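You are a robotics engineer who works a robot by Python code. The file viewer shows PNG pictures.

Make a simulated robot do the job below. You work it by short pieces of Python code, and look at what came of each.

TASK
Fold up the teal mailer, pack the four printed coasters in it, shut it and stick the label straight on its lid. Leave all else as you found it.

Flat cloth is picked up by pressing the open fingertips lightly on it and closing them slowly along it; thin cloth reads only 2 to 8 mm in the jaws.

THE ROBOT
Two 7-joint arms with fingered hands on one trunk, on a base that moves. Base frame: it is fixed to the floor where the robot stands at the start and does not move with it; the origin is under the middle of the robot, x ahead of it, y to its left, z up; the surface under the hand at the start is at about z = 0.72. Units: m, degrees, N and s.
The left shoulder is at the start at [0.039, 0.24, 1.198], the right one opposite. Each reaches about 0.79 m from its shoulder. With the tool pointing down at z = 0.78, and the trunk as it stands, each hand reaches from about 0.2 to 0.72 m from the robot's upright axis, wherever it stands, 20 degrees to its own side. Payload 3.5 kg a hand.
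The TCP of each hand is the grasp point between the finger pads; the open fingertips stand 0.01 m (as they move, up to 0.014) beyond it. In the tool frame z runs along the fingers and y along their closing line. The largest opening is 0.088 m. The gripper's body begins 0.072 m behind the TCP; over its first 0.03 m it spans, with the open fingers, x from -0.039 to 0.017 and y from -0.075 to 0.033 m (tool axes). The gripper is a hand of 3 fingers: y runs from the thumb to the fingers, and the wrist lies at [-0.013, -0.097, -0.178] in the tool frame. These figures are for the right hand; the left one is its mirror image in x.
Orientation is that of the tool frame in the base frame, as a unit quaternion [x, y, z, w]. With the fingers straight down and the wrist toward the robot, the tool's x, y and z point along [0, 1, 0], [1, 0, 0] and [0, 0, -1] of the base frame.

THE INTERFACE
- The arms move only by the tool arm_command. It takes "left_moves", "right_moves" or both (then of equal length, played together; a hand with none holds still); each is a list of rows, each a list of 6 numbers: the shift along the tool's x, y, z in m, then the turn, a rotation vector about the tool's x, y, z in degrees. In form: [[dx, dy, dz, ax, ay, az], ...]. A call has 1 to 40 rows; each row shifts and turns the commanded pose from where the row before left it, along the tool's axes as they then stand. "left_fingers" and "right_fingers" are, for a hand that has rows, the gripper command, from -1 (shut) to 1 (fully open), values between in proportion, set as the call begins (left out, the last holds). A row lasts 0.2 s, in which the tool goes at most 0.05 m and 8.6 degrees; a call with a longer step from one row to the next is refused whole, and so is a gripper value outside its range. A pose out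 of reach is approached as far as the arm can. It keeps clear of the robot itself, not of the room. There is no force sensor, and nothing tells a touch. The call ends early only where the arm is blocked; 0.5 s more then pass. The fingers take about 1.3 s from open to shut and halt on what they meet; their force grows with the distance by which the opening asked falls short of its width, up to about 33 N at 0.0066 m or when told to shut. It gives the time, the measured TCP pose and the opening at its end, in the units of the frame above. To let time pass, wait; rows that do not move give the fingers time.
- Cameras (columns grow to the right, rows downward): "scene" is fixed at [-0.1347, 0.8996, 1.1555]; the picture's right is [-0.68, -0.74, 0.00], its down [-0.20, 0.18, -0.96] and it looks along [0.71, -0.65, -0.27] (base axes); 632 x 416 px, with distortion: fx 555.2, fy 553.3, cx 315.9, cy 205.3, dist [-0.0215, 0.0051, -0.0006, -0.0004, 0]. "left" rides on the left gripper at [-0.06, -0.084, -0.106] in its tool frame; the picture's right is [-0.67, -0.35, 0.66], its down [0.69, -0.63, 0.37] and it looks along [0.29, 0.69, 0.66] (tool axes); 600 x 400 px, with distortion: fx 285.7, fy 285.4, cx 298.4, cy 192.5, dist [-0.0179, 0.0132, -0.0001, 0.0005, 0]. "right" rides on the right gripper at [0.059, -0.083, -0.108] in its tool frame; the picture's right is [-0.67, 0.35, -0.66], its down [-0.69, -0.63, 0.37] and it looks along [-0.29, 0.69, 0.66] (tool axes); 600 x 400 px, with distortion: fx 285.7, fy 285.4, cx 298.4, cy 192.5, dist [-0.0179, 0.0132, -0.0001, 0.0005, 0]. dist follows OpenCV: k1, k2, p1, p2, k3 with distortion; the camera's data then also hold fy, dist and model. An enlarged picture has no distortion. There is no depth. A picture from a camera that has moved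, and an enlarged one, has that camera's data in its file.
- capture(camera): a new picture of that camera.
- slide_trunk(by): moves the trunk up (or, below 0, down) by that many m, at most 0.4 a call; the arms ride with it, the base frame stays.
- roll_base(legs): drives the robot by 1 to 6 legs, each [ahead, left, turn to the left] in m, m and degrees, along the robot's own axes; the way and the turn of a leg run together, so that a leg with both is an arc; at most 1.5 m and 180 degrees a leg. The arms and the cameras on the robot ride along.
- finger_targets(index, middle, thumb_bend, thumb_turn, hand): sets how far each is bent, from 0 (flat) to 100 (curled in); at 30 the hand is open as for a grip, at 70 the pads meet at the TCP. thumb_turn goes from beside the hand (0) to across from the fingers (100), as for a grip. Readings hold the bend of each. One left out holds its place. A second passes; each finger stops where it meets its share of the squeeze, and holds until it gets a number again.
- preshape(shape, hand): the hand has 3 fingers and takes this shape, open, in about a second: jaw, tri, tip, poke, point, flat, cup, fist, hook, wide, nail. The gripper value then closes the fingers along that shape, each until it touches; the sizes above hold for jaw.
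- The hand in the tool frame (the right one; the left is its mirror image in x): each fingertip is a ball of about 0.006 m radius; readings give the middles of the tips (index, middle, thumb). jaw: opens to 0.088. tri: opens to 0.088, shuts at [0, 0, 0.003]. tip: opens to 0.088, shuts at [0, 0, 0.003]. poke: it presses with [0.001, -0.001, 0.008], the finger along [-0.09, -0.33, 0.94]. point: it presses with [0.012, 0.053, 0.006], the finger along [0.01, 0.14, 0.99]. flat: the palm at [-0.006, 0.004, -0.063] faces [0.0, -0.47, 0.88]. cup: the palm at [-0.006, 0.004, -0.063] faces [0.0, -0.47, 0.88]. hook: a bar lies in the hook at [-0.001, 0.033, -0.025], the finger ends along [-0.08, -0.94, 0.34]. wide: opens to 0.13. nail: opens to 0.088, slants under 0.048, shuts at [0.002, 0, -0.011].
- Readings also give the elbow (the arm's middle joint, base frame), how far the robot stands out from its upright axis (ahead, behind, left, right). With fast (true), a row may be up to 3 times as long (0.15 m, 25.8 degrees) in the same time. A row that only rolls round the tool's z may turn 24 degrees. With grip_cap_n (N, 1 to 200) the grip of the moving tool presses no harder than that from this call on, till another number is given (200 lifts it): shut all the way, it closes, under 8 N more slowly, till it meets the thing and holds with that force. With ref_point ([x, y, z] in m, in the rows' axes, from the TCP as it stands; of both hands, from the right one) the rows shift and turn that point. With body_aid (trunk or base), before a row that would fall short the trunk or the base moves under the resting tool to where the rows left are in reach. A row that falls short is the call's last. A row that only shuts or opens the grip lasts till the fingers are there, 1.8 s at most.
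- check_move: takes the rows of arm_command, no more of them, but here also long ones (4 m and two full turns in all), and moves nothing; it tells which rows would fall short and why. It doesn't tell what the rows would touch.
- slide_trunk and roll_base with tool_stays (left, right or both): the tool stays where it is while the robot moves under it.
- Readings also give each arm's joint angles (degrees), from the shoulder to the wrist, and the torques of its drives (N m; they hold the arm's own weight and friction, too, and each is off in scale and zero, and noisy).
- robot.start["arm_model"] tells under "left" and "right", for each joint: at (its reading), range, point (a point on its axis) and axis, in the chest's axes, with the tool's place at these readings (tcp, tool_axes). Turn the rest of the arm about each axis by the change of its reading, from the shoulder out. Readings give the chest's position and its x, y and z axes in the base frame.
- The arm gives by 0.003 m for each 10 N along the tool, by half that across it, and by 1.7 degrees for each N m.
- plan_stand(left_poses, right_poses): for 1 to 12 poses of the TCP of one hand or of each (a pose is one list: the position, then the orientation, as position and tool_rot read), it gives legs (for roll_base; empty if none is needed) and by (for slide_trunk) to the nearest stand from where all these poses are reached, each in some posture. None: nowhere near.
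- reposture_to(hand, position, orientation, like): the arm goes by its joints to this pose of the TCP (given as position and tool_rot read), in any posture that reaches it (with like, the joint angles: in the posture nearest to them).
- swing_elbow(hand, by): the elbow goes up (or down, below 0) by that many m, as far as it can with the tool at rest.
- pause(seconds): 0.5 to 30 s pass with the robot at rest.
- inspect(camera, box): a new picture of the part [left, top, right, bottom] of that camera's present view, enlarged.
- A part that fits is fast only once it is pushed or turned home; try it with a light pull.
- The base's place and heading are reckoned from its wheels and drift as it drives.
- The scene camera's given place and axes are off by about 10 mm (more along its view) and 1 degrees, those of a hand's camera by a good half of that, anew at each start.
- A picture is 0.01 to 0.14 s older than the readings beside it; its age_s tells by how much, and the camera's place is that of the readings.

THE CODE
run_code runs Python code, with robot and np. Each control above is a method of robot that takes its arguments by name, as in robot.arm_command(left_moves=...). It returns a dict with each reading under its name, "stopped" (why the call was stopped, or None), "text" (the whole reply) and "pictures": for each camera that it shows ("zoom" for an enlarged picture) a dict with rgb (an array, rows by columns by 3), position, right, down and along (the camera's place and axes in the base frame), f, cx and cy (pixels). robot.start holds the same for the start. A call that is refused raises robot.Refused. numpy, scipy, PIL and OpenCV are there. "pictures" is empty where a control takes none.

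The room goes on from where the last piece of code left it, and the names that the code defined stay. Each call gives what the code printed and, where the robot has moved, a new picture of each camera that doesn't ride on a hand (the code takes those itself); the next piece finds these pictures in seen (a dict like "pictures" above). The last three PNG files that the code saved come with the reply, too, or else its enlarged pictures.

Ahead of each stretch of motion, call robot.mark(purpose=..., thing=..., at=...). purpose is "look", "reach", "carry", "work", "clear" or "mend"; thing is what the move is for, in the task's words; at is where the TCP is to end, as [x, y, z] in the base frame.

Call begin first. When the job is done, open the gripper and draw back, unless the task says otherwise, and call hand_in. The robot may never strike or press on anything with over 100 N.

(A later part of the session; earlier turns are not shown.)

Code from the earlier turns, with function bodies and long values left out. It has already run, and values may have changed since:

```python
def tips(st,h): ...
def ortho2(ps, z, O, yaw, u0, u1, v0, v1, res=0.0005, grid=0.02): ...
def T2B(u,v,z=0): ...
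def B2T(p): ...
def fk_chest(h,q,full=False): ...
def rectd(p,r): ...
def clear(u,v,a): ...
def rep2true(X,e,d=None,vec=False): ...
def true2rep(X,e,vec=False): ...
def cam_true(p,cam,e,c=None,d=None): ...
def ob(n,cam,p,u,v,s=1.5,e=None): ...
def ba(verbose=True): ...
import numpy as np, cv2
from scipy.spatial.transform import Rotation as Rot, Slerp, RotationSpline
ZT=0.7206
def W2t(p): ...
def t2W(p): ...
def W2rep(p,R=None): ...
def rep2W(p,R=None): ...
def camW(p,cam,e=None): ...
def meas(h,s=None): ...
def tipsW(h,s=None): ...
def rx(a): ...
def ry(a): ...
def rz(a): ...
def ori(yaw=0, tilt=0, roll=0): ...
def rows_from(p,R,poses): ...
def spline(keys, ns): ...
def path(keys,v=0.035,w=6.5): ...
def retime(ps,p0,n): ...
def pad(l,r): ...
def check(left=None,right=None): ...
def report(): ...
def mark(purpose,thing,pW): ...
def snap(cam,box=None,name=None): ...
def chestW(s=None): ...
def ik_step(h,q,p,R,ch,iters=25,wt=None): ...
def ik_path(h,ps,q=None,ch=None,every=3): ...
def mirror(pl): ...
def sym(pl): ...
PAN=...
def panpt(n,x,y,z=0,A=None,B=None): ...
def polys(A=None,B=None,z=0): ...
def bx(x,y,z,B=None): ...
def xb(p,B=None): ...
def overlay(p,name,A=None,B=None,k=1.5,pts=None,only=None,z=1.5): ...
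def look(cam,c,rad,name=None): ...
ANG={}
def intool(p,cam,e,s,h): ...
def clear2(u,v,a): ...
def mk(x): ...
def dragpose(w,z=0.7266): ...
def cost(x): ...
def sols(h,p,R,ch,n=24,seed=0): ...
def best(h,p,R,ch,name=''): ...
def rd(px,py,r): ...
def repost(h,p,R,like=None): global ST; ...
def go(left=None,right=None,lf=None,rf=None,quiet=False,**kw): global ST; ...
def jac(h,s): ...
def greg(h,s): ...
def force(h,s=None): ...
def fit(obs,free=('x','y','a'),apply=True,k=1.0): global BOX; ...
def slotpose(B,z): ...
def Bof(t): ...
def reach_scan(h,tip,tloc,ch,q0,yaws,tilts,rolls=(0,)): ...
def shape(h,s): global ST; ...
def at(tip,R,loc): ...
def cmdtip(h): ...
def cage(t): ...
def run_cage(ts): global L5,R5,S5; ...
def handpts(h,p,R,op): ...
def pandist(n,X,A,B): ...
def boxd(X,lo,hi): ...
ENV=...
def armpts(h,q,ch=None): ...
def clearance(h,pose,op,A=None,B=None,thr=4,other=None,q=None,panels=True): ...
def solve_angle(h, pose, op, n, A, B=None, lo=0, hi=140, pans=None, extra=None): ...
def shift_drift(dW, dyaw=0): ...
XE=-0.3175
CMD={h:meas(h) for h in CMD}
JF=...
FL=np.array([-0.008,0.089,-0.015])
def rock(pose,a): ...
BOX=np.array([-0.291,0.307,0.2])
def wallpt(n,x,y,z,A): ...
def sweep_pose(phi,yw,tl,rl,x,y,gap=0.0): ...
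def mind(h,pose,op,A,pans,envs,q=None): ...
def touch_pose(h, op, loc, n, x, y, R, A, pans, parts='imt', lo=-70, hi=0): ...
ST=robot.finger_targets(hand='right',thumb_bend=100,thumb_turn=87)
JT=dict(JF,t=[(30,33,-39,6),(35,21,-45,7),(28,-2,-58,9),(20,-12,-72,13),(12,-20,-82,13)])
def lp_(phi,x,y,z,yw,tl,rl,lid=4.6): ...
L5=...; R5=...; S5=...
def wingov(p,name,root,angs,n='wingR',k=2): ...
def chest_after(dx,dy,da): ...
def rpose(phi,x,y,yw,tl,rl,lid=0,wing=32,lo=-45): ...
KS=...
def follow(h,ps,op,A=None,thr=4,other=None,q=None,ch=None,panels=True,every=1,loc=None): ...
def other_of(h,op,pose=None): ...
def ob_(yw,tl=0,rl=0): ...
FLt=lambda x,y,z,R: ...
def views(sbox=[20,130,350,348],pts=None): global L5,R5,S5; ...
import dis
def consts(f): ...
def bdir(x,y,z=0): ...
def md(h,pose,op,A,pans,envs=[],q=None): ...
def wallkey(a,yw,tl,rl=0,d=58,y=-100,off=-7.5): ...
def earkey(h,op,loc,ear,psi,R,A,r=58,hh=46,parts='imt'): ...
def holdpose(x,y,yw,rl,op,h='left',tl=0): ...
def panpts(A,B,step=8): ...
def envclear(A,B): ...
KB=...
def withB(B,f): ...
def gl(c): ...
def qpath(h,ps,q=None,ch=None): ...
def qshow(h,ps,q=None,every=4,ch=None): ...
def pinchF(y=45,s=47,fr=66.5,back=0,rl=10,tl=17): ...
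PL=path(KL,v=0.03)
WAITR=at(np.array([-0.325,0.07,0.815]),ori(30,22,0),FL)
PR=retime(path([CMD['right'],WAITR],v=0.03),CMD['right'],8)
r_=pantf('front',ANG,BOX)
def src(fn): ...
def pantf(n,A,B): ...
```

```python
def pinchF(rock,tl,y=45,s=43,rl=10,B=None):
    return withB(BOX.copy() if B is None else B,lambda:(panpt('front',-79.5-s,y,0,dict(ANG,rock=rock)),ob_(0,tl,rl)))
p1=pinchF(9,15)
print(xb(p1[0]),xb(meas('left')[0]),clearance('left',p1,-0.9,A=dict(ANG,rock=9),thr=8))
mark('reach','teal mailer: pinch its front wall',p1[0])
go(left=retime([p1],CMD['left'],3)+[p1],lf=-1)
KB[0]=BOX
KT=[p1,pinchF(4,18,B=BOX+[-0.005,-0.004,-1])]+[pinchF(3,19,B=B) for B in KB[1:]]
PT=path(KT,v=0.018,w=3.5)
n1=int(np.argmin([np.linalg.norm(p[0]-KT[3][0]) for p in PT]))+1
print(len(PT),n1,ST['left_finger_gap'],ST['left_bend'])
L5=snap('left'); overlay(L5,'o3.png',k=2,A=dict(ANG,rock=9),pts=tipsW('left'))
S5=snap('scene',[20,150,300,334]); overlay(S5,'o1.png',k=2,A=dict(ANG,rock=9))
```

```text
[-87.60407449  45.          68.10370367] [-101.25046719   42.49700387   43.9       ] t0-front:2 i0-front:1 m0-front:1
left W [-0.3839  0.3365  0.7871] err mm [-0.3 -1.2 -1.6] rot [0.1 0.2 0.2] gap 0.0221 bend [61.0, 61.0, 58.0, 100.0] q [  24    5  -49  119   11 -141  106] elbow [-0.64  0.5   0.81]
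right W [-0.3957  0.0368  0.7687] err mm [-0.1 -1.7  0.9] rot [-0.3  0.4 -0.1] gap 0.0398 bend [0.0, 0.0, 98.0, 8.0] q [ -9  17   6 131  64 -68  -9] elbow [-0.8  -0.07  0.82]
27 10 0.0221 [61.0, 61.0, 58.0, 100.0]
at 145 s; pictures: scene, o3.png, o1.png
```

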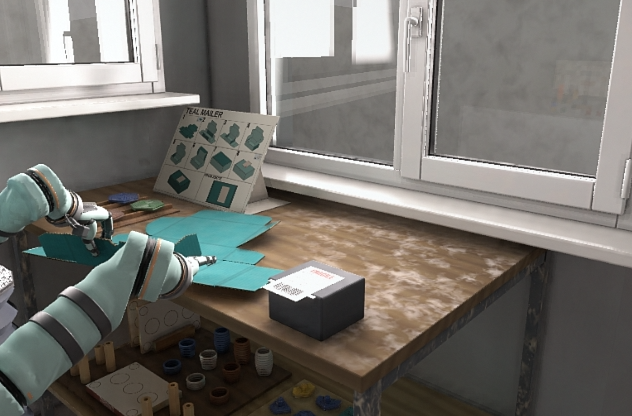

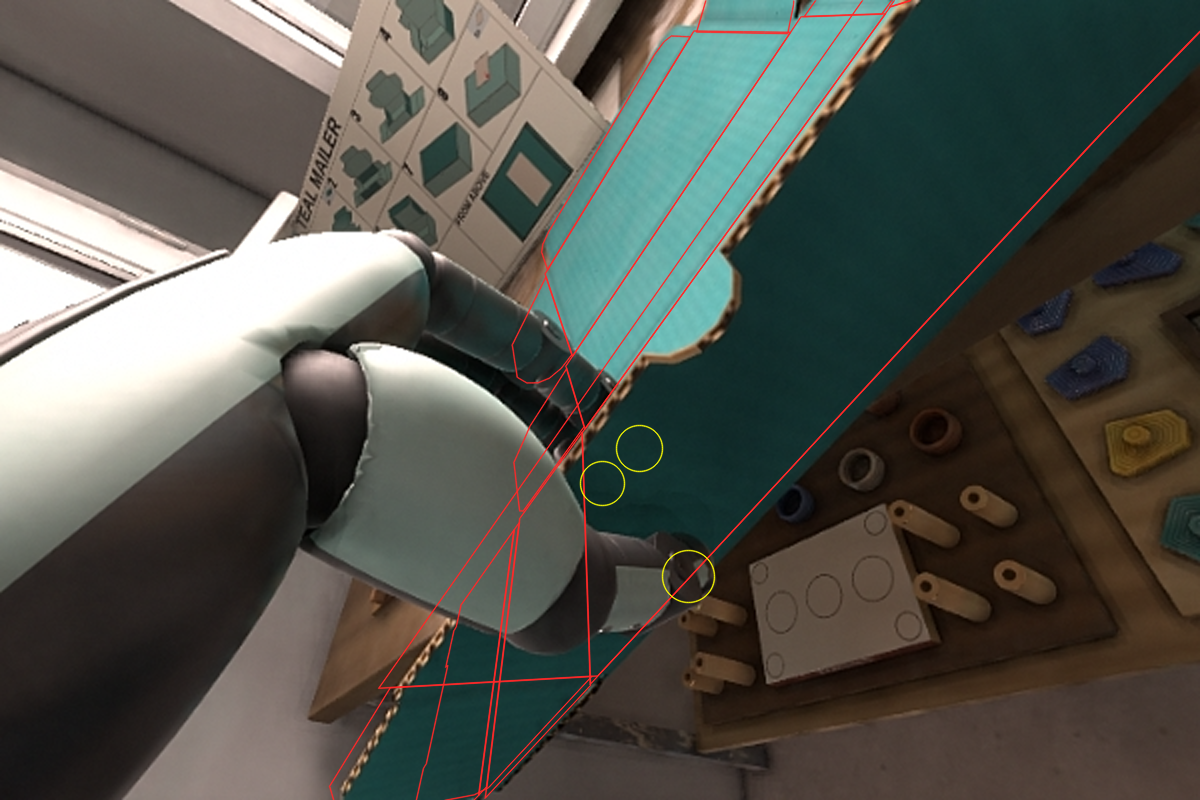

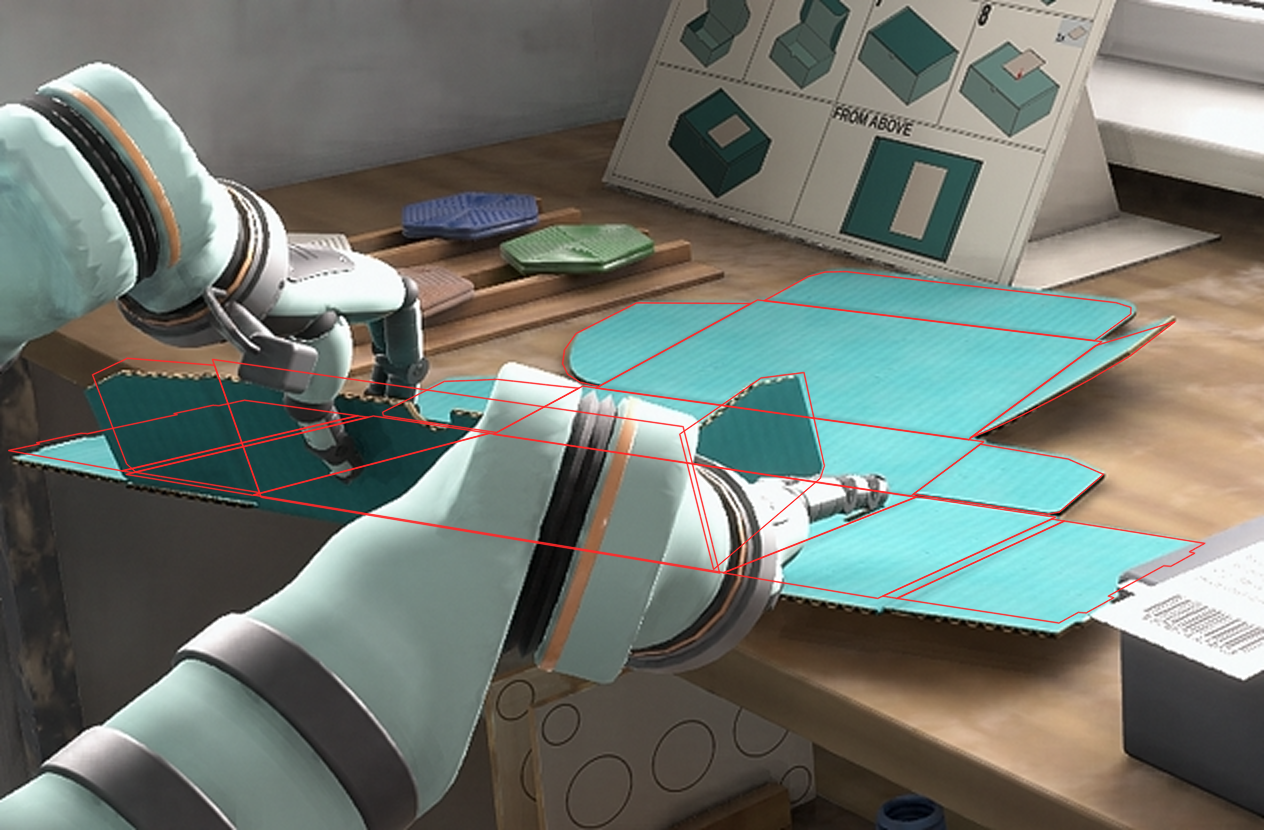

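```python
mark('carry','teal mailer: turn it so its right side faces me',PT[-1][0])
go(left=[p1]+PT[:n1])
BOX[:]=KB[3]; ANG['rock']=3; ANG['back']=8
views([20,150,340,360])
```

```text
left W [-0.3805  0.3433  0.7702] err mm [ 2.  -1.7 -0.7] rot [-0.  -0.   0.1] gap 0.0001 bend [69.0, 72.0, 69.0, 100.0] q [  33   31  -63  129   16 -116  101] elbow [-0.58  0.62  0.85]
right W [-0.3961  0.0365  0.7692] err mm [-0.5 -2.   1.4] rot [-0.4  0.3 -0.2] gap 0.0401 bend [0.0, 0.0, 99.0, 8.0] q [ -9  17   6 132  64 -68  -9] elbow [-0.8  -0.07  0.82]
at 148 s; pictures: scene, o1.png, o2.png, o3.png
```

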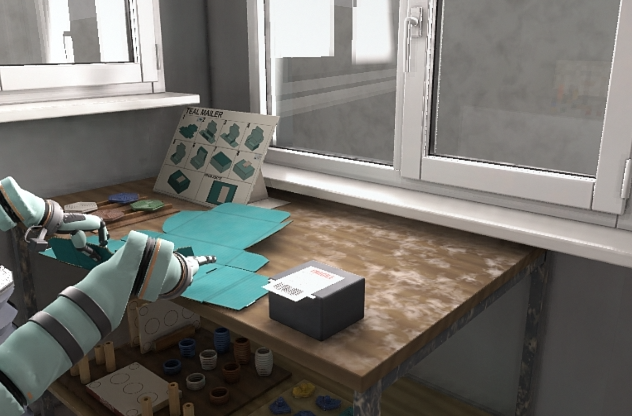

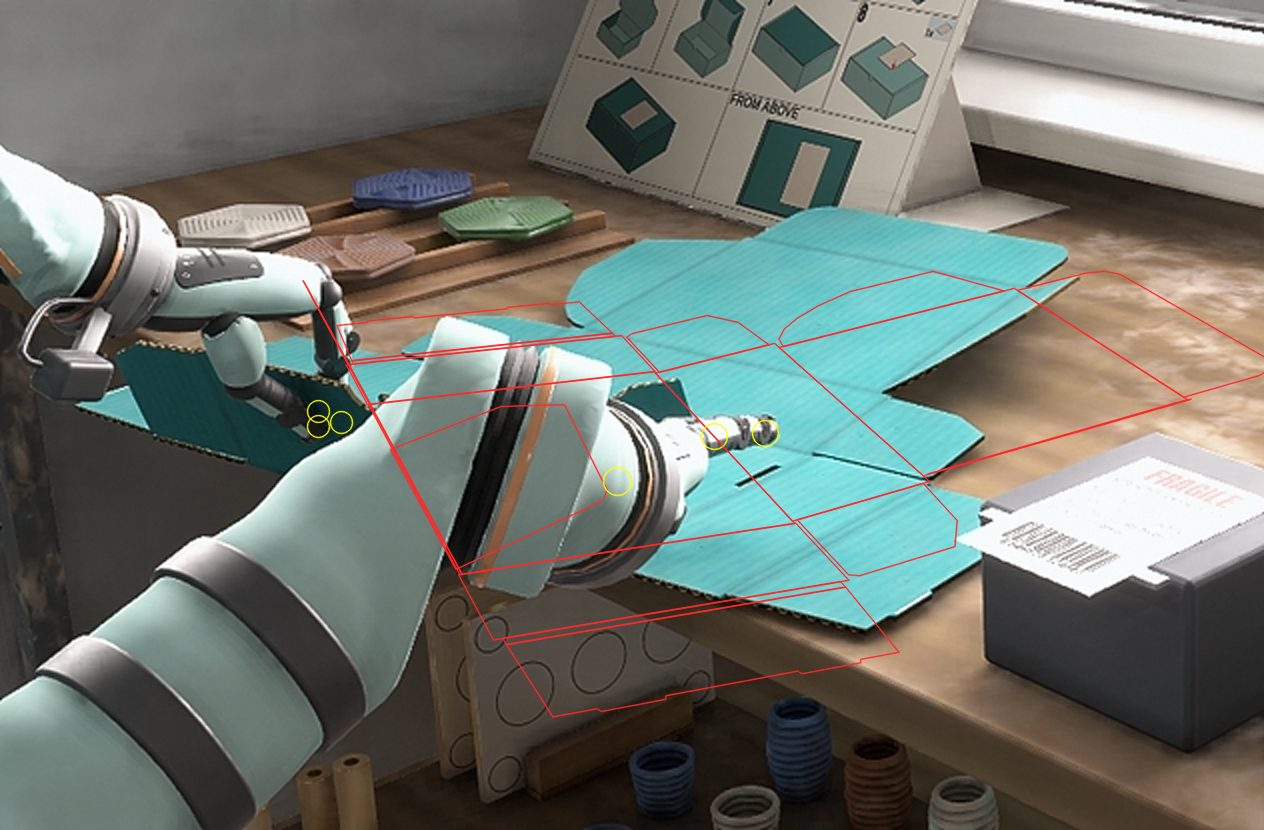

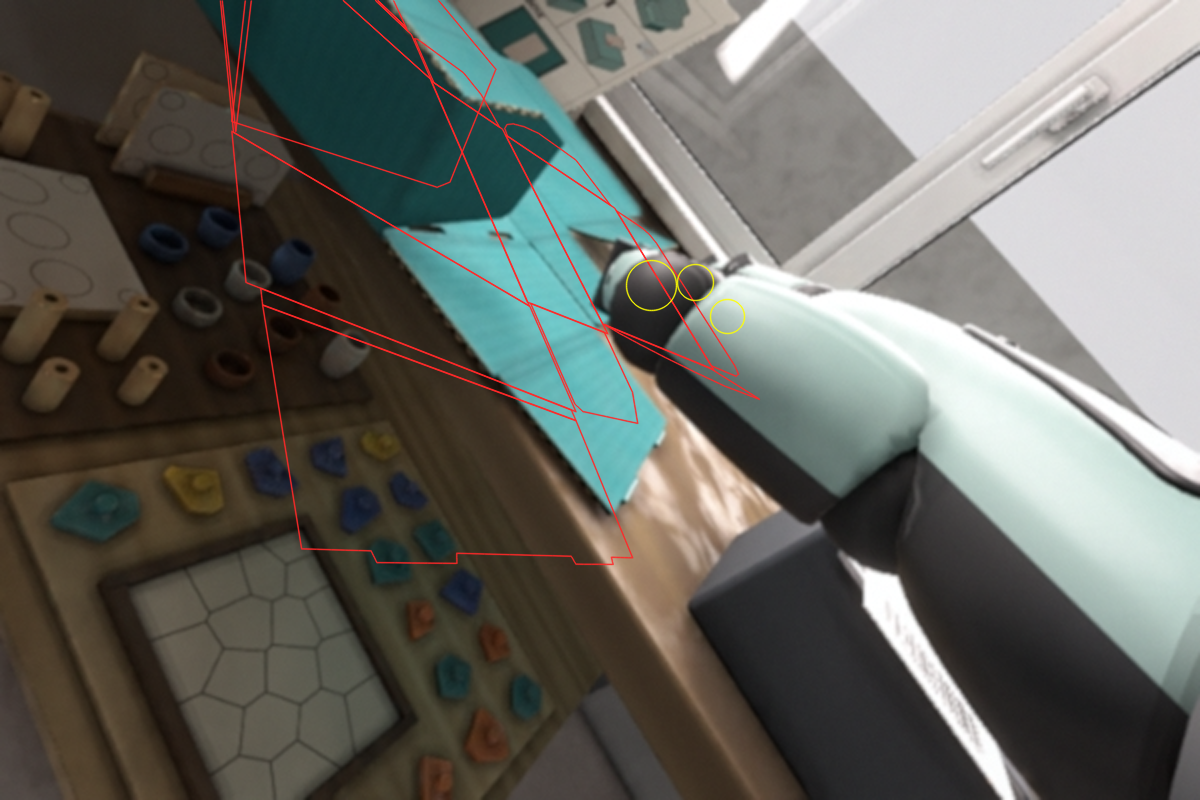

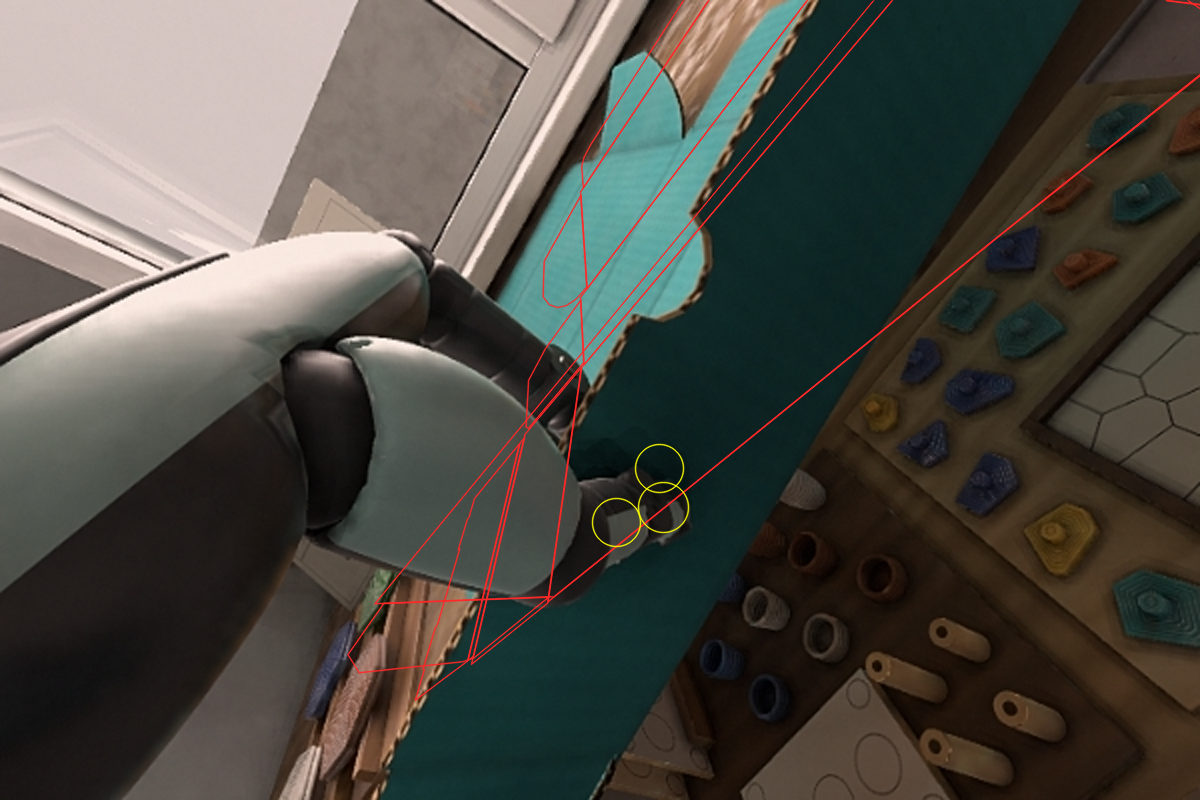

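```python
BOX[:]=[-0.287,0.31,11]
print(fit([(S5,'inR',(-73.5,-274,1.5),(864,626)),(S5,'earFR',(-134,-195,0),(680,381)),(S5,'earBR',(134,-195,1.5),(984,437)),(S5,'wingR',(279,-176,1.5),(1078,279)),(S5,'wingL',(279,176,1.5),(637,240)),(S5,'inL',(-73.5,274,1.5),(76,404)),(R5,'base',(-79.5,-123,0),(385,229)),(R5,'inR',(-73.5,-274,1.5),(612,510)),(L5,'front',(-152,14,0),(636,318)),(L5,'front',(-152,-14,0),(693,216))],free=('x','y','a','rock','front','back'),k=2))
overlay(S5,'o1.png',k=2)
print(xb(meas('left')[0]),envclear(ANG,BOX),ST['left_fingertips'])
```

```text
{'x': -285.1, 'y': 318.7, 'a': 11.9, 'rock': 1.6, 'front': 72.0, 'back': 8.5} res mm [[1.0, 0.2], [0.9, -0.4], [-0.7, -0.8], [0.8, 0.1], [2.9, -0.5], [-3.3, -0.0], [-0.6, 1.1], [-0.2, -1.4], [-1.6, 3.1], [1.3, -2.3]]
({'pitch': 0, 'back': np.float64(8.460315621085638), 'lid': 0, 'front': np.float64(71.9517386482127), 'wingR': np.float64(25.328757300903657), 'earFR': 82, 'rock': np.float64(1.6386934615437403)}, array([-0.28509332,  0.31872382, 11.92505099]))
[-88.24739315  43.8030049   49.6       ] disp-inR:53 rack-inL:18 card-tuck:5 minX -0.418 [[-0.0053, 0.0041, 0.0041], [0.0101, -0.0006, 0.0019], [-0.0024, -0.0063, 0.0014]]
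at 148 s; pictures: o1.png
```

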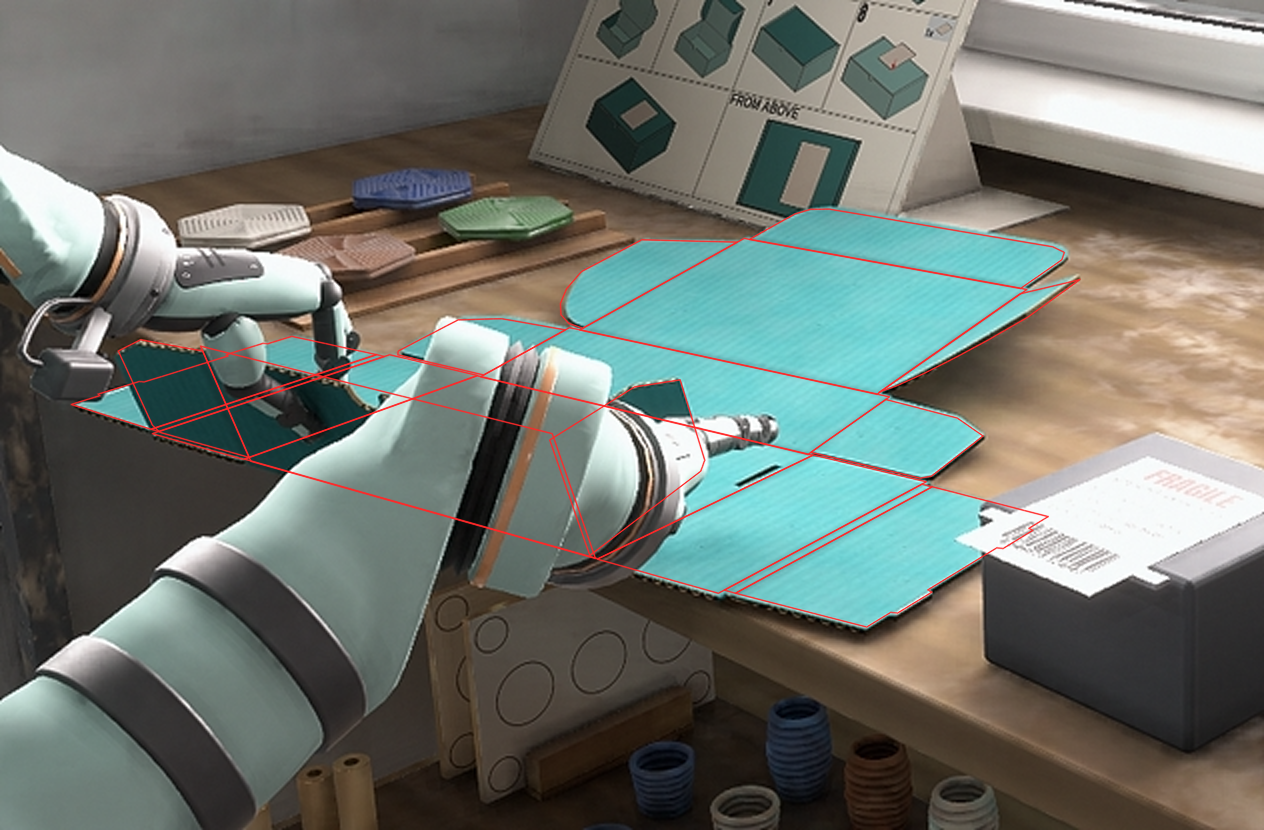

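```python
def carried(h,Bs,dz=0):
    p,R=CMD[h]; l=xb(p); Rr=rz(-BOX[2])*R
    return [(withB(np.array(B,float),lambda:bx(*l))+[0,0,dz],rz(B[2])*Rr) for B in Bs]
KB2=[[-0.292,0.305,2],[-0.287,0.296,-10],[-0.276,0.298,-22]]
for B in KB2: print(envclear(ANG,np.array(B)))
PT=path([CMD['left']]+carried('left',KB2,dz=0.003),v=0.018,w=3.5)
qshow('left',PT)
mark('carry','teal mailer: turn it so its right side faces me',PT[-1][0])
go(left=PT)
BOX[:]=KB2[-1]; ANG['rock']=2.5
views([20,150,340,360])
```

```text
disp-inR:46 rack-inL:29 card-tuck:24 minX -0.396
disp-inR:30 rack-inL:41 card-wingL:57 minX -0.407
disp-inR:44 rack-inL:33 minX -0.447
0 [  35   35  -64  130   17 -112  100] e0.000 elb [-0.57  0.64  0.87] wr [-0.53  0.36  0.91]
4 [ 41  46 -69 133  16 -94  94] e0.000 elb [-0.55  0.68  0.91] wr [-0.52  0.39  0.91]
8 [ 48  57 -73 130  13 -70  85] e0.000 elb [-0.54  0.71  0.97] wr [-0.49  0.44  0.91]
10 [ 52  62 -75 128  12 -56  80] e0.000 elb [-0.53  0.73  0.99] wr [-0.47  0.46  0.91]
left W [-0.3412  0.3733  0.7725] err mm [ 1.  -0.9 -1.4] rot [ 0.1 -0.1  0. ] gap 0.0001 bend [70.0, 72.0, 69.0, 100.0] q [ 51  61 -75 128  12 -57  80] elbow [-0.53  0.73  0.99]
right W [-0.3963  0.0366  0.7694] err mm [-0.7 -1.9  1.6] rot [-0.4  0.3 -0.2] gap 0.0401 bend [0.0, 0.0, 99.0, 8.0] q [ -9  17   6 131  64 -68  -9] elbow [-0.8  -0.07  0.82]
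at 151 s; pictures: scene, o1.png, o2.png, o3.png
```

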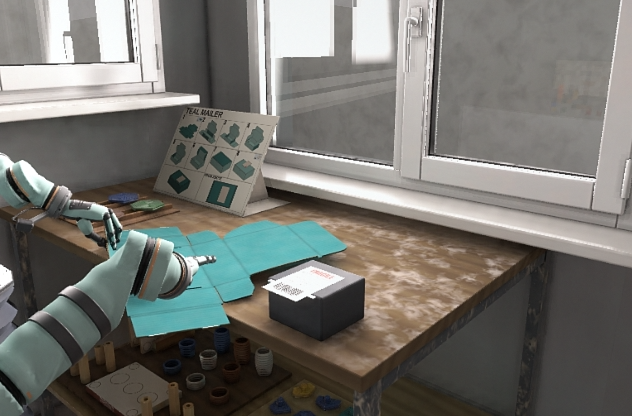

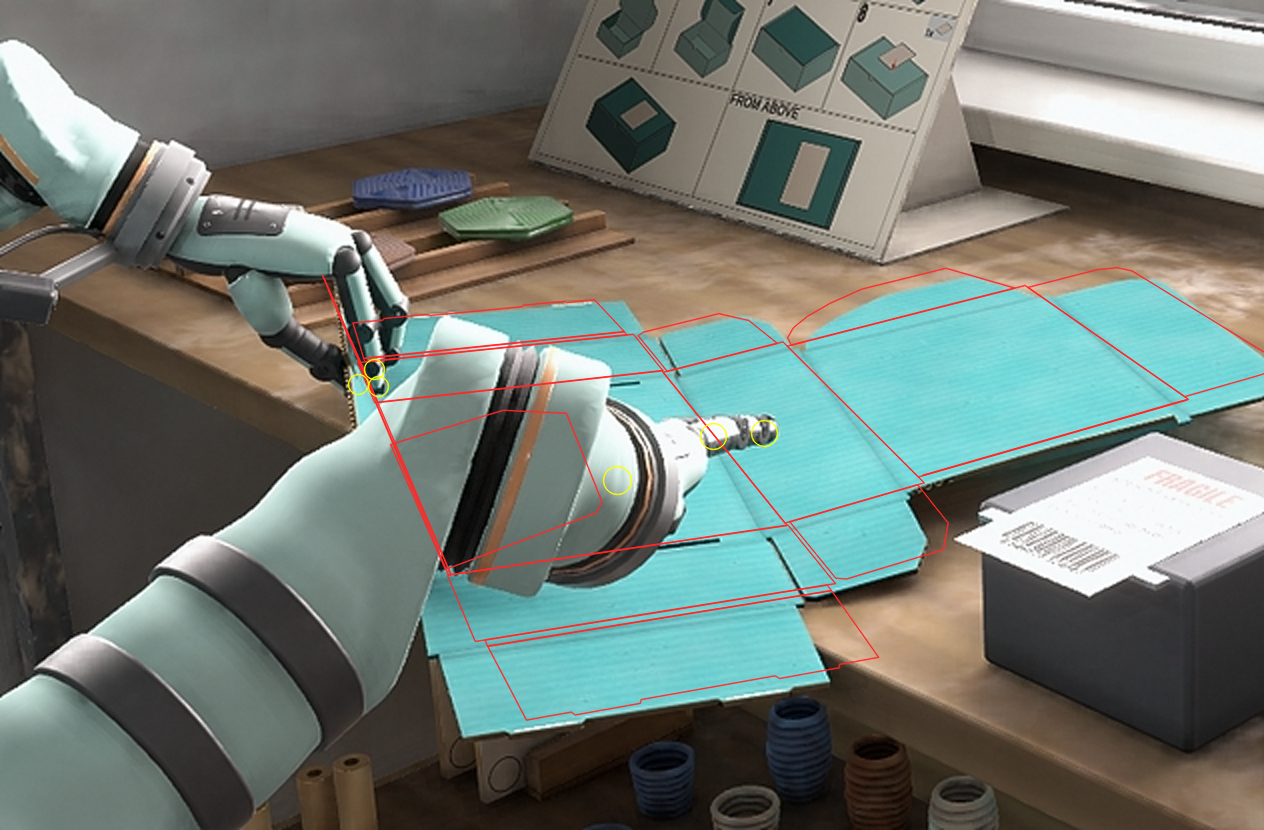

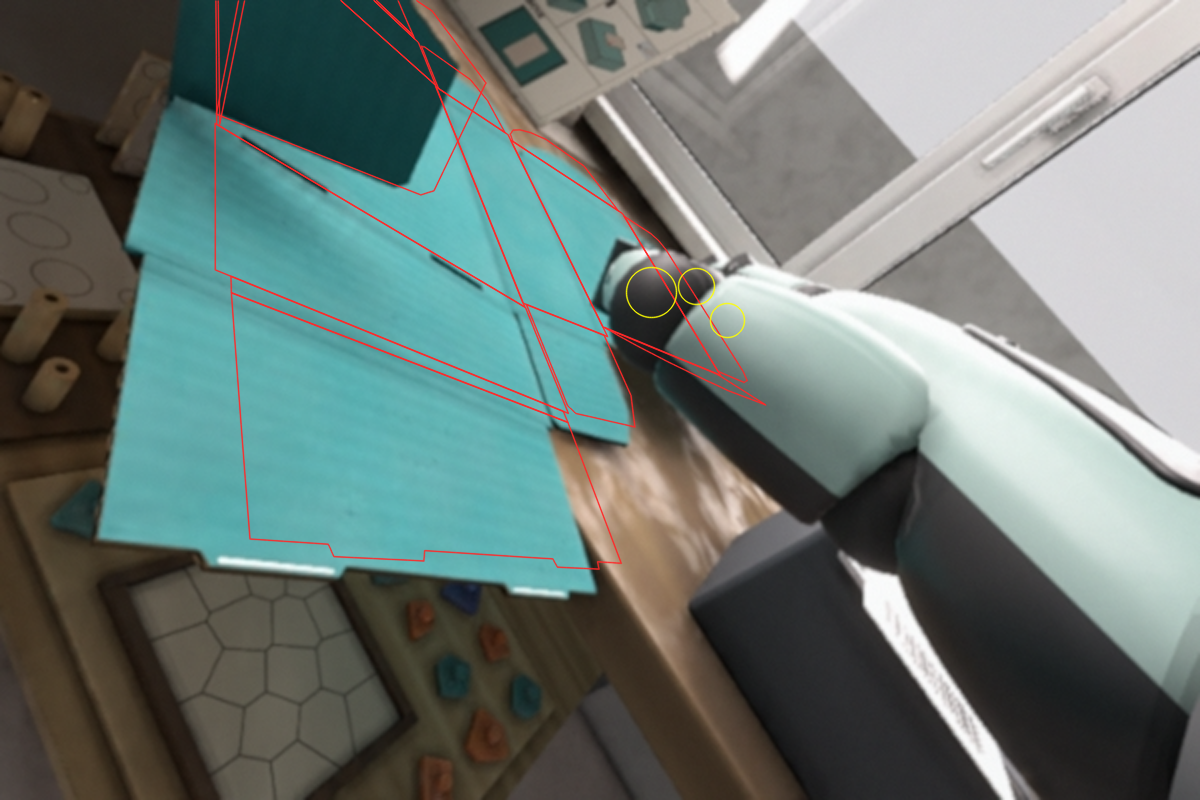

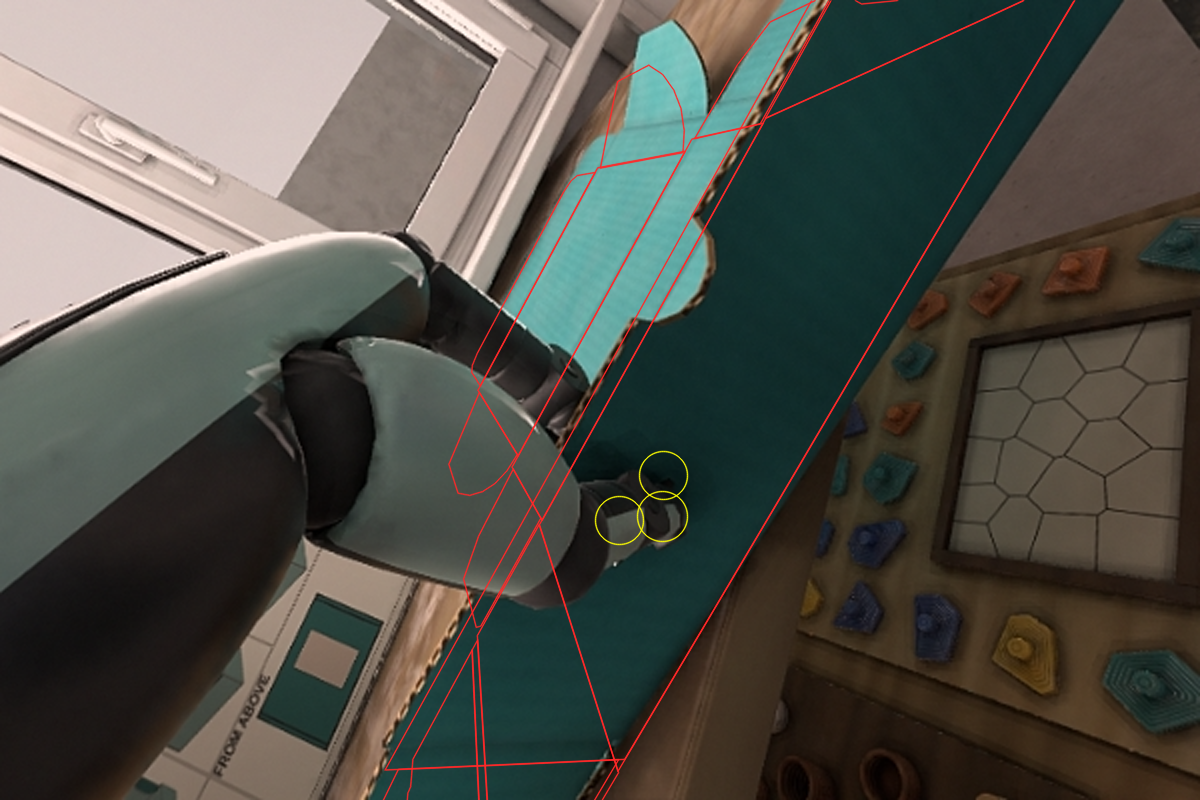

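```python
BOX[2]=-27
print(fit([(S5,'inR',(-73.5,-274,1.5),(463,736)),(S5,'inR',(73.5,-274,1.5),(828,682)),(S5,'sideR',(-80,-196,1.5),(428,656)),(S5,'inL',(73.5,274,1.5),(623,302)),(S5,'wingL',(279,176,1.5),(984,278)),(R5,'base',(-79.5,-123,1.5),(176,99)),(R5,'inR',(-73.5,-274,1.5),(98,539)),(R5,'inR',(73.5,-274,1.5),(596,591)),(L5,'front',(-152,14,0),(636,320)),(L5,'front',(-152,-14,0),(698,214))],free=('x','y','a','rock','front','back','rollL'),k=2))
print(xb(meas('left')[0]))
KB3=[[-0.258,0.32,-38],[-0.240,0.345,-49],[-0.226,0.362,-58]]
A2=dict(ANG,rock=2,rollL=0)
for B in KB3: print(envclear(A2,np.array(B)))
def swing(h,q,pose,by,ch=None):
    ch=chestW() if ch is None else ch
    q=np.array(q,float); z0=np.array(ik_step(h,q,*pose,ch)[2])[3][2]
    for it in range(200):
        best=None
        for s in (1,-1):
            q2=q.copy(); q2[2]+=s*2; r_=ik_step(h,q2,*pose,ch); z=np.array(r_[2])[3][2]
            if best is None or (z-best[1])*by>0: best=(r_[0],z)
        q=best[0]
        if (best[1]-z0)/by>=1: break
    return q
PT=path([CMD['left']]+carried('left',KB3,dz=-0.002),v=0.018,w=3.5)
HP=withB(np.array(KB3[-1]),lambda:holdpose(-28,10,40,-22,1.0,tl=2.5))
print(HP[1]); HP=HP[0]
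PH=path([PT[-1],(PT[-1][0]+[0,0,0.05],PT[-1][1]),(HP[0]+[0,0,0.085],HP[1]),HP])
for by in (0,-0.12):
    q_=ST['left_joint angles'] if by==0 else swing('left',ST['left_joint angles'],CMD['left'],by)
    print('swing',by); q_=qshow('left',PT,q_,every=5); qshow('left',PH,q_,every=4)
```

```text
{'x': -281.5, 'y': 292.3, 'a': -26.6, 'rock': 2.2, 'front': 75.5, 'back': 8.0, 'rollL': 0.0} res mm [[-0.3, -0.1], [1.3, -0.3], [1.1, -1.9], [3.5, -0.3], [-4.0, 0.5], [-1.9, 1.6], [-0.4, -0.4], [-0.1, 0.9], [-1.7, 2.2], [0.8, -1.9]]
({'pitch': 0, 'back': np.float64(8.006364450754385), 'lid': 0, 'front': np.float64(75.52836879976017), 'wingR': np.float64(25.328757300903657), 'earFR': 82, 'rock': np.float64(2.1617912747527552), 'rollL': np.float64(0.03012491014276218)}, array([ -0.28145621,   0.29233749, -26.57325953]))
[-89.60379434  45.68991532  51.9       ]
disp-wingR:42 rack-inL:32 minX -0.484
disp-wingR:43 rack-inL:33 card-inL:54 minX -0.495
disp-tuck:47 rack-inL:44 card-inL:24 minX -0.497
1.1797429315885122
swing 0
0 [ 53  64 -76 125  11 -48  77] e0.000 elb [-0.54  0.73  1.01] wr [-0.45  0.48  0.91]
5 [ 64  71 -85 110   8 -11  61] e0.000 elb [-0.52  0.74  1.06] wr [-0.38  0.55  0.91]
10 [ 77  67 -99  88  -2  25  52] e0.000 elb [-0.49  0.72  1.09] wr [-0.3   0.6   0.91]
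0 [  83   70 -102   92   -2   24   56] e0.000 elb [-0.49  0.72  1.11] wr [-0.3   0.6   0.94]
4 [  88   71 -106   96    2   17   66] e0.000 elb [-0.49  0.72  1.13] wr [-0.3   0.59  0.96]
8 [  96   66 -113  101   21   -2   90] e0.000 elb [-0.47  0.69  1.15] wr [-0.31  0.54  0.97]
12 [ 100   61 -116  102   38  -14  105] e0.000 elb [-0.45  0.67  1.16] wr [-0.31  0.5   0.97]
16 [  83   55 -106   92   29  -14  106] e0.000 elb [-0.45  0.66  1.08] wr [-0.31  0.5   0.89]
swing -0.12
0 [ 23  46 -37 124  33 -54  31] e0.000 elb [-0.63  0.7   0.89] wr [-0.45  0.48  0.91]
5 [ 41  64 -53 109  63 -23   0] e0.000 elb [-0.57  0.75  0.99] wr [-0.38  0.55  0.91]
10 [ 48  62 -53  87 131 -38 -66] e0.000 elb [-0.54  0.73  0.99] wr [-0.3   0.6   0.91]
0 [ 51  65 -54  91 130 -38 -61] e0.000 elb [-0.54  0.74  1.02] wr [-0.3   0.6   0.94]
4 [ 57  68 -61  96 124 -31 -45] e0.000 elb [-0.53  0.74  1.04] wr [-0.3   0.59  0.96]
8 [ 79  68 -90 101  81 -15  28] e0.000 elb [-0.49  0.72  1.1 ] wr [-0.31  0.54  0.97]
12 [ 75  64 -81 102  68 -32  68] e0.000 elb [-0.48  0.7   1.08] wr [-0.31  0.5   0.97]
16 [ 66  56 -81  92  58 -26  68] e0.000 elb [-0.48  0.69  1.02] wr [-0.31  0.5   0.89]
at 151 s; pictures: none, as the robot has not moved
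```

```python
def backkey(th,d,y,yw,tl,rl=0,A=None):
    A=dict(A or ANG,back=th,rock=0,rollL=0)
    return touch_pose('right',JT,FL,'back',79.5+d,y,ob_(yw,tl,rl),A,['back','lid'],parts='im',lo=-50)[0],A
TB=[(8,152,-92,88,33),(20,145,-88,92,35),(40,125,-82,100,35),(65,100,-75,110,30),(90,80,-65,115,20),(115,66,-50,112,8),(135,60,-40,105,-3),(150,58,-35,100,-8)]
def plan_back():
    ks=[backkey(*t) for t in TB]
    pre=[FLt(238,-200,16,ob_(86,31,0)),FLt(236,-150,11,ob_(87,33,0))]
    hp=holdpose(-28,10,40,-22,1.0,tl=2.5)[0]
    P=path([CMD['right']]+pre)
    q=qshow('right',P,every=99)
    follow('right',pre+[k[0] for k in ks],JT,A=[dict(ANG,rock=0)]*2+[k[1] for k in ks],q=q,loc=FL,thr=12,other=handpts('left',*hp,1.0))
    for k in ks[4:]: print(clearance('left',hp,1.0,A=k[1],thr=5))
    qshow('right',pre+[k[0] for k in ks],q,every=2)
withB(np.array(KB3[-1]),plan_back)
```

```text
0 [-10  15   5 123  65 -57 -22] e0.000 elb [-0.8  -0.05  0.82] wr [-0.52 -0.06  0.86]
5 [  5  12   1  94  76 -38 -50] e0.000 elb [-0.72 -0.04  0.8 ] wr [-0.44 -0.04  0.77]
0 [ 238 -200   16] [ -3  15   3 103  76 -41 -46]  i-table:10 m-table:10
1 [ 236 -150   11] [  5  12   1  94  76 -38 -50]  t-table:-7 i-table:5 m-table:5 palm-table:8
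2 [232 -92  12] [ 14  10   0  86  72 -37 -48]  t-table:-10 i4-lid:-1 i4-wingR:-0 i-table:6 m7-lid:1 m7-wingR:1 m-table:6 palm-table:1 wrist-table:1
3 [221 -88  38] [ 14  12  -1  89  76 -40 -48]  t-table:12 i5-lid:-0 i5-wingR:-0 m8-lid:5 m8-wingR:5 wrist-table:12
4 [186 -82  69] [ 16  15  -4  93  80 -48 -43]  i5-lid:-0 i7-wingR:0 m0-lid:9 m9-wingR:11
5 [139 -75  84] [ 20  19  -9  97  80 -58 -33]  i0-lid:-1 i8-wingR:4 m0-lid:11
6 [ 99 -65  82] [ 26  21 -15 100  74 -69 -17]  t0-earBR:11 i0-back:5 i0-lid:-0 i9-wingR:11 m0-lid:11
7 [ 67 -50  69] [ 32  18 -22 103  63 -83   6]  t0-back:11 t0-lid:7 t0-wingR:6 i0-back:-0 i0-lid:-0 m0-back:9 m0-lid:11
8 [ 46 -40  53] [ 37  13 -27 101  58 -99  27]  t0-lid:9 t3-wingR:10 i0-back:-1 i0-lid:-1 m0-back:5 m0-lid:11
9 [ 34 -35  38] [  39    8  -29   98   54 -105   36]  i0-back:-0 i0-lid:-1 m0-back:2 m0-lid:11
t0-base:1 t-table:4 m0-base:0 m-table:3
t0-base:1 t-table:4 m0-base:0 m-table:3
t0-base:1 t-table:4 m0-base:0 m-table:3 wrist-lid:3 wrist-tuck:3
t0-base:1 t21-lid:-13 t-table:4 i13-lid:-7 m0-base:0 m14-lid:-7 m-table:3 palm-lid:-18 wrist-lid:-23 wrist-tuck:-28
0 [ -3  15   3 103  76 -41 -46] e0.000 elb [-0.77 -0.05  0.81] wr [-0.48 -0.06  0.78]
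2 [ 14  10   0  86  72 -37 -48] e0.000 elb [-0.68 -0.02  0.8 ] wr [-0.39 -0.01  0.77]
4 [ 16  15  -4  93  80 -48 -43] e0.000 elb [-0.66 -0.04  0.81] wr [-0.38 -0.01  0.82]
6 [ 26  21 -15 100  74 -69 -17] e0.000 elb [-0.61 -0.06  0.83] wr [-0.35  0.05  0.89]
8 [ 37  13 -27 101  58 -99  27] e0.000 elb [-0.56 -0.01  0.84] wr [-0.35  0.17  0.95]
9 [  39    8  -29   98   54 -105   36] e0.000 elb [-0.55  0.02  0.85] wr [-0.35  0.2   0.95]
at 151 s; pictures: none, as the robot has not moved
```

```python
try: print(KS)
except Exception as e: print(e)
def entry():
    out=[]
    A=dict(ANG,rock=0,rollL=0)
    for op,nm in ((JT,'JT'),(JF,'JF')):
      for x in (230,250,270):
        for yw in (75,85,95):
          for tl in (20,24,28,32):
            for rl in (-25,-15,-5,5,15,25):
                p=FLt(x,-98,7.5,ob_(yw,tl,rl)); H=handpts('right',*p,op)
                zmin=min((v[0][:,2]-v[1]).min() for k,v in H.items() if k in 'im')
                p=(p[0]+[0,0,ZT+0.0012-zmin],p[1])
                c=mind('right',p,op,A,['lid','wingR','earBR'],['disp','label'])
                H=handpts('right',*p,op); ct=min((boxd(v[0],*ENV['table'])-v[1]).min() for k,v in H.items() if k not in 'im')*1000
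                out.append((round(min(min(c),ct),1),nm,x,yw,tl,rl,np.round(c).astype(int).tolist(),round(ct)))
    for nm in ('JT','JF'):
        for x in (230,250,270):
            for o in sorted([o for o in out if o[1]==nm and o[2]==x],key=lambda o:-o[0])[:3]: print(o)
withB(np.array(KB3[-1]),entry)
```

```text
[((array([-0.0406469 ,  0.22703008,  0.69489696]), Rotation.from_matrix(array([[-0.99099747, -0.10681335,  0.08071513],
                            [-0.08365299,  0.9647301 ,  0.24959568],
                            [-0.10452846,  0.24059662, -0.96498034]]))), {'pitch': 0, 'back': 11, 'lid': 0, 'front': 0, 'wingR': 32}, np.float64(-18.0)), ((array([-0.04111874,  0.23368255,  0.73506152]), Rotation.from_matrix(array([[-0.95880874, -0.21336827,  0.1875094 ],
                            [-0.14886097,  0.93965133,  0.30805161],
                            [-0.2419219 ,  0.26744975, -0.93270812]]))), {'pitch': 0, 'back': 30, 'lid': 4, 'front': 0, 'wingR': 32}, np.float64(-26.0)), ((array([-0.06132792,  0.22862286,  0.78560981]), Rotation.from_matrix(array([[-0.9103446 , -0.35976822,  0.20454714],
                            [-0.27528385,  0.89545851,  0.34981833],
                            [-0.30901699,  0.2621467 , -0.9142142 ]]))), {'pitch': 0, 'back': 55, 'lid': 6, 'front': 0, 'wingR': 32}, np.float64(-29.0)), ((array([-0.10330117,  0.21313422,  0.82153588]), Rotation.from_matrix(array([[-0.85007205, -0.51566735,  0.1070733 ],
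                            [-0.46781546,  0.83270033,  0.29624121],
                            [-0.2419219 ,  0.20173583, -0.94909244]]))), {'pitch': 0, 'back': 80, 'lid': 6, 'front': 0, 'wingR': 32}, np.float64(-24.0)), ((array([-0.14250954,  0.19899084,  0.82772386]), Rotation.from_matrix(array([[-0.77479597, -0.63156092, -0.02867064],
                            [-0.62351023,  0.75584825,  0.19982097],
                            [-0.10452846,  0.17269691, -0.97941287]]))), {'pitch': 0, 'back': 100, 'lid': 6, 'front': 0, 'wingR': 32}, np.float64(-20.0)), ((array([-0.18130749,  0.18585783,  0.81444493]), Rotation.from_matrix(array([[-0.68422813, -0.72217084, -0.10149449],
                            [-0.72926803,  0.67756927,  0.09522615],
                            [-0.        ,  0.1391731 , -0.99026807]]))), {'pitch': 0, 'back': 120, 'lid': 6, 'front': 0, 'wingR': 32}, np.float64(-14.0))]
(np.float64(1.3), 'JT', 230, 95, 20, -5, [3, 3, 41, 11, 3], 1)
(np.float64(1.1), 'JT', 230, 85, 20, -5, [2, 1, 28, 39, 36], 1)
(np.float64(0.3), 'JT', 230, 85, 24, 5, [0, 0, 28, 32, 27], 4)
(np.float64(3.0), 'JT', 250, 85, 24, 5, [3, 3, 48, 16, 8], 4)
(np.float64(1.7), 'JT', 250, 85, 20, 5, [2, 2, 49, 12, 4], 8)
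(np.float64(1.5), 'JT', 250, 85, 28, 15, [2, 1, 48, 15, 9], 3)
(np.float64(3.6), 'JT', 270, 75, 24, 5, [4, 4, 56, 24, 20], 4)
(np.float64(2.9), 'JT', 270, 75, 28, 15, [3, 3, 56, 23, 21], 3)
(np.float64(1.6), 'JT', 270, 75, 24, 15, [2, 2, 58, 18, 12], 10)
(np.float64(3.0), 'JF', 230, 85, 24, -5, [3, 3, 30, 40, 36], 4)
(np.float64(2.8), 'JF', 230, 95, 20, -5, [3, 3, 39, 11, 3], 7)
(np.float64(2.8), 'JF', 230, 95, 24, -5, [4, 4, 39, 12, 3], 4)
(np.float64(3.8), 'JF', 250, 85, 24, -5, [6, 6, 50, 22, 16], 4)
(np.float64(3.4), 'JF', 250, 75, 24, -5, [4, 3, 39, 49, 48], 4)
(np.float64(3.0), 'JF', 250, 85, 24, 5, [3, 3, 52, 16, 8], 10)
(np.float64(3.9), 'JF', 270, 75, 24, 5, [4, 4, 61, 24, 20], 10)
(np.float64(3.8), 'JF', 270, 75, 24, -5, [7, 6, 59, 31, 29], 4)
(np.float64(2.4), 'JF', 270, 75, 28, 15, [3, 2, 63, 23, 21], 6)
at 151 s; pictures: none, as the robot has not moved
```

```python
KB3=[[-0.260,0.318,-38],[-0.243,0.343,-48],[-0.230,0.360,-56]]
PT=path([CMD['left']]+carried('left',KB3,dz=-0.002),v=0.018,w=3.5)
mark('carry','teal mailer: turn it so its right side faces me',PT[-1][0])
go(left=PT)
BOX[:]=KB3[-1]; ANG['rock']=1.5; ANG['rollL']=0
views([20,150,340,360])
```

```text
left W [-0.2424  0.4609  0.7704] err mm [ 0.3 -0.3 -1.5] rot [-0.3  0.1  0.1] gap 0.0001 bend [71.0, 70.0, 69.0, 100.0] q [ 77  69 -98  92   2  19  52] elbow [-0.5   0.72  1.09]
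right W [-0.3961  0.0369  0.7693] err mm [-0.5 -1.6  1.5] rot [-0.4  0.3 -0.2] gap 0.0399 bend [0.0, 0.0, 98.0, 8.0] q [ -9  17   6 131  64 -68  -9] elbow [-0.8  -0.07  0.83]
at 154 s; pictures: scene, o1.png, o2.png, o3.png
```

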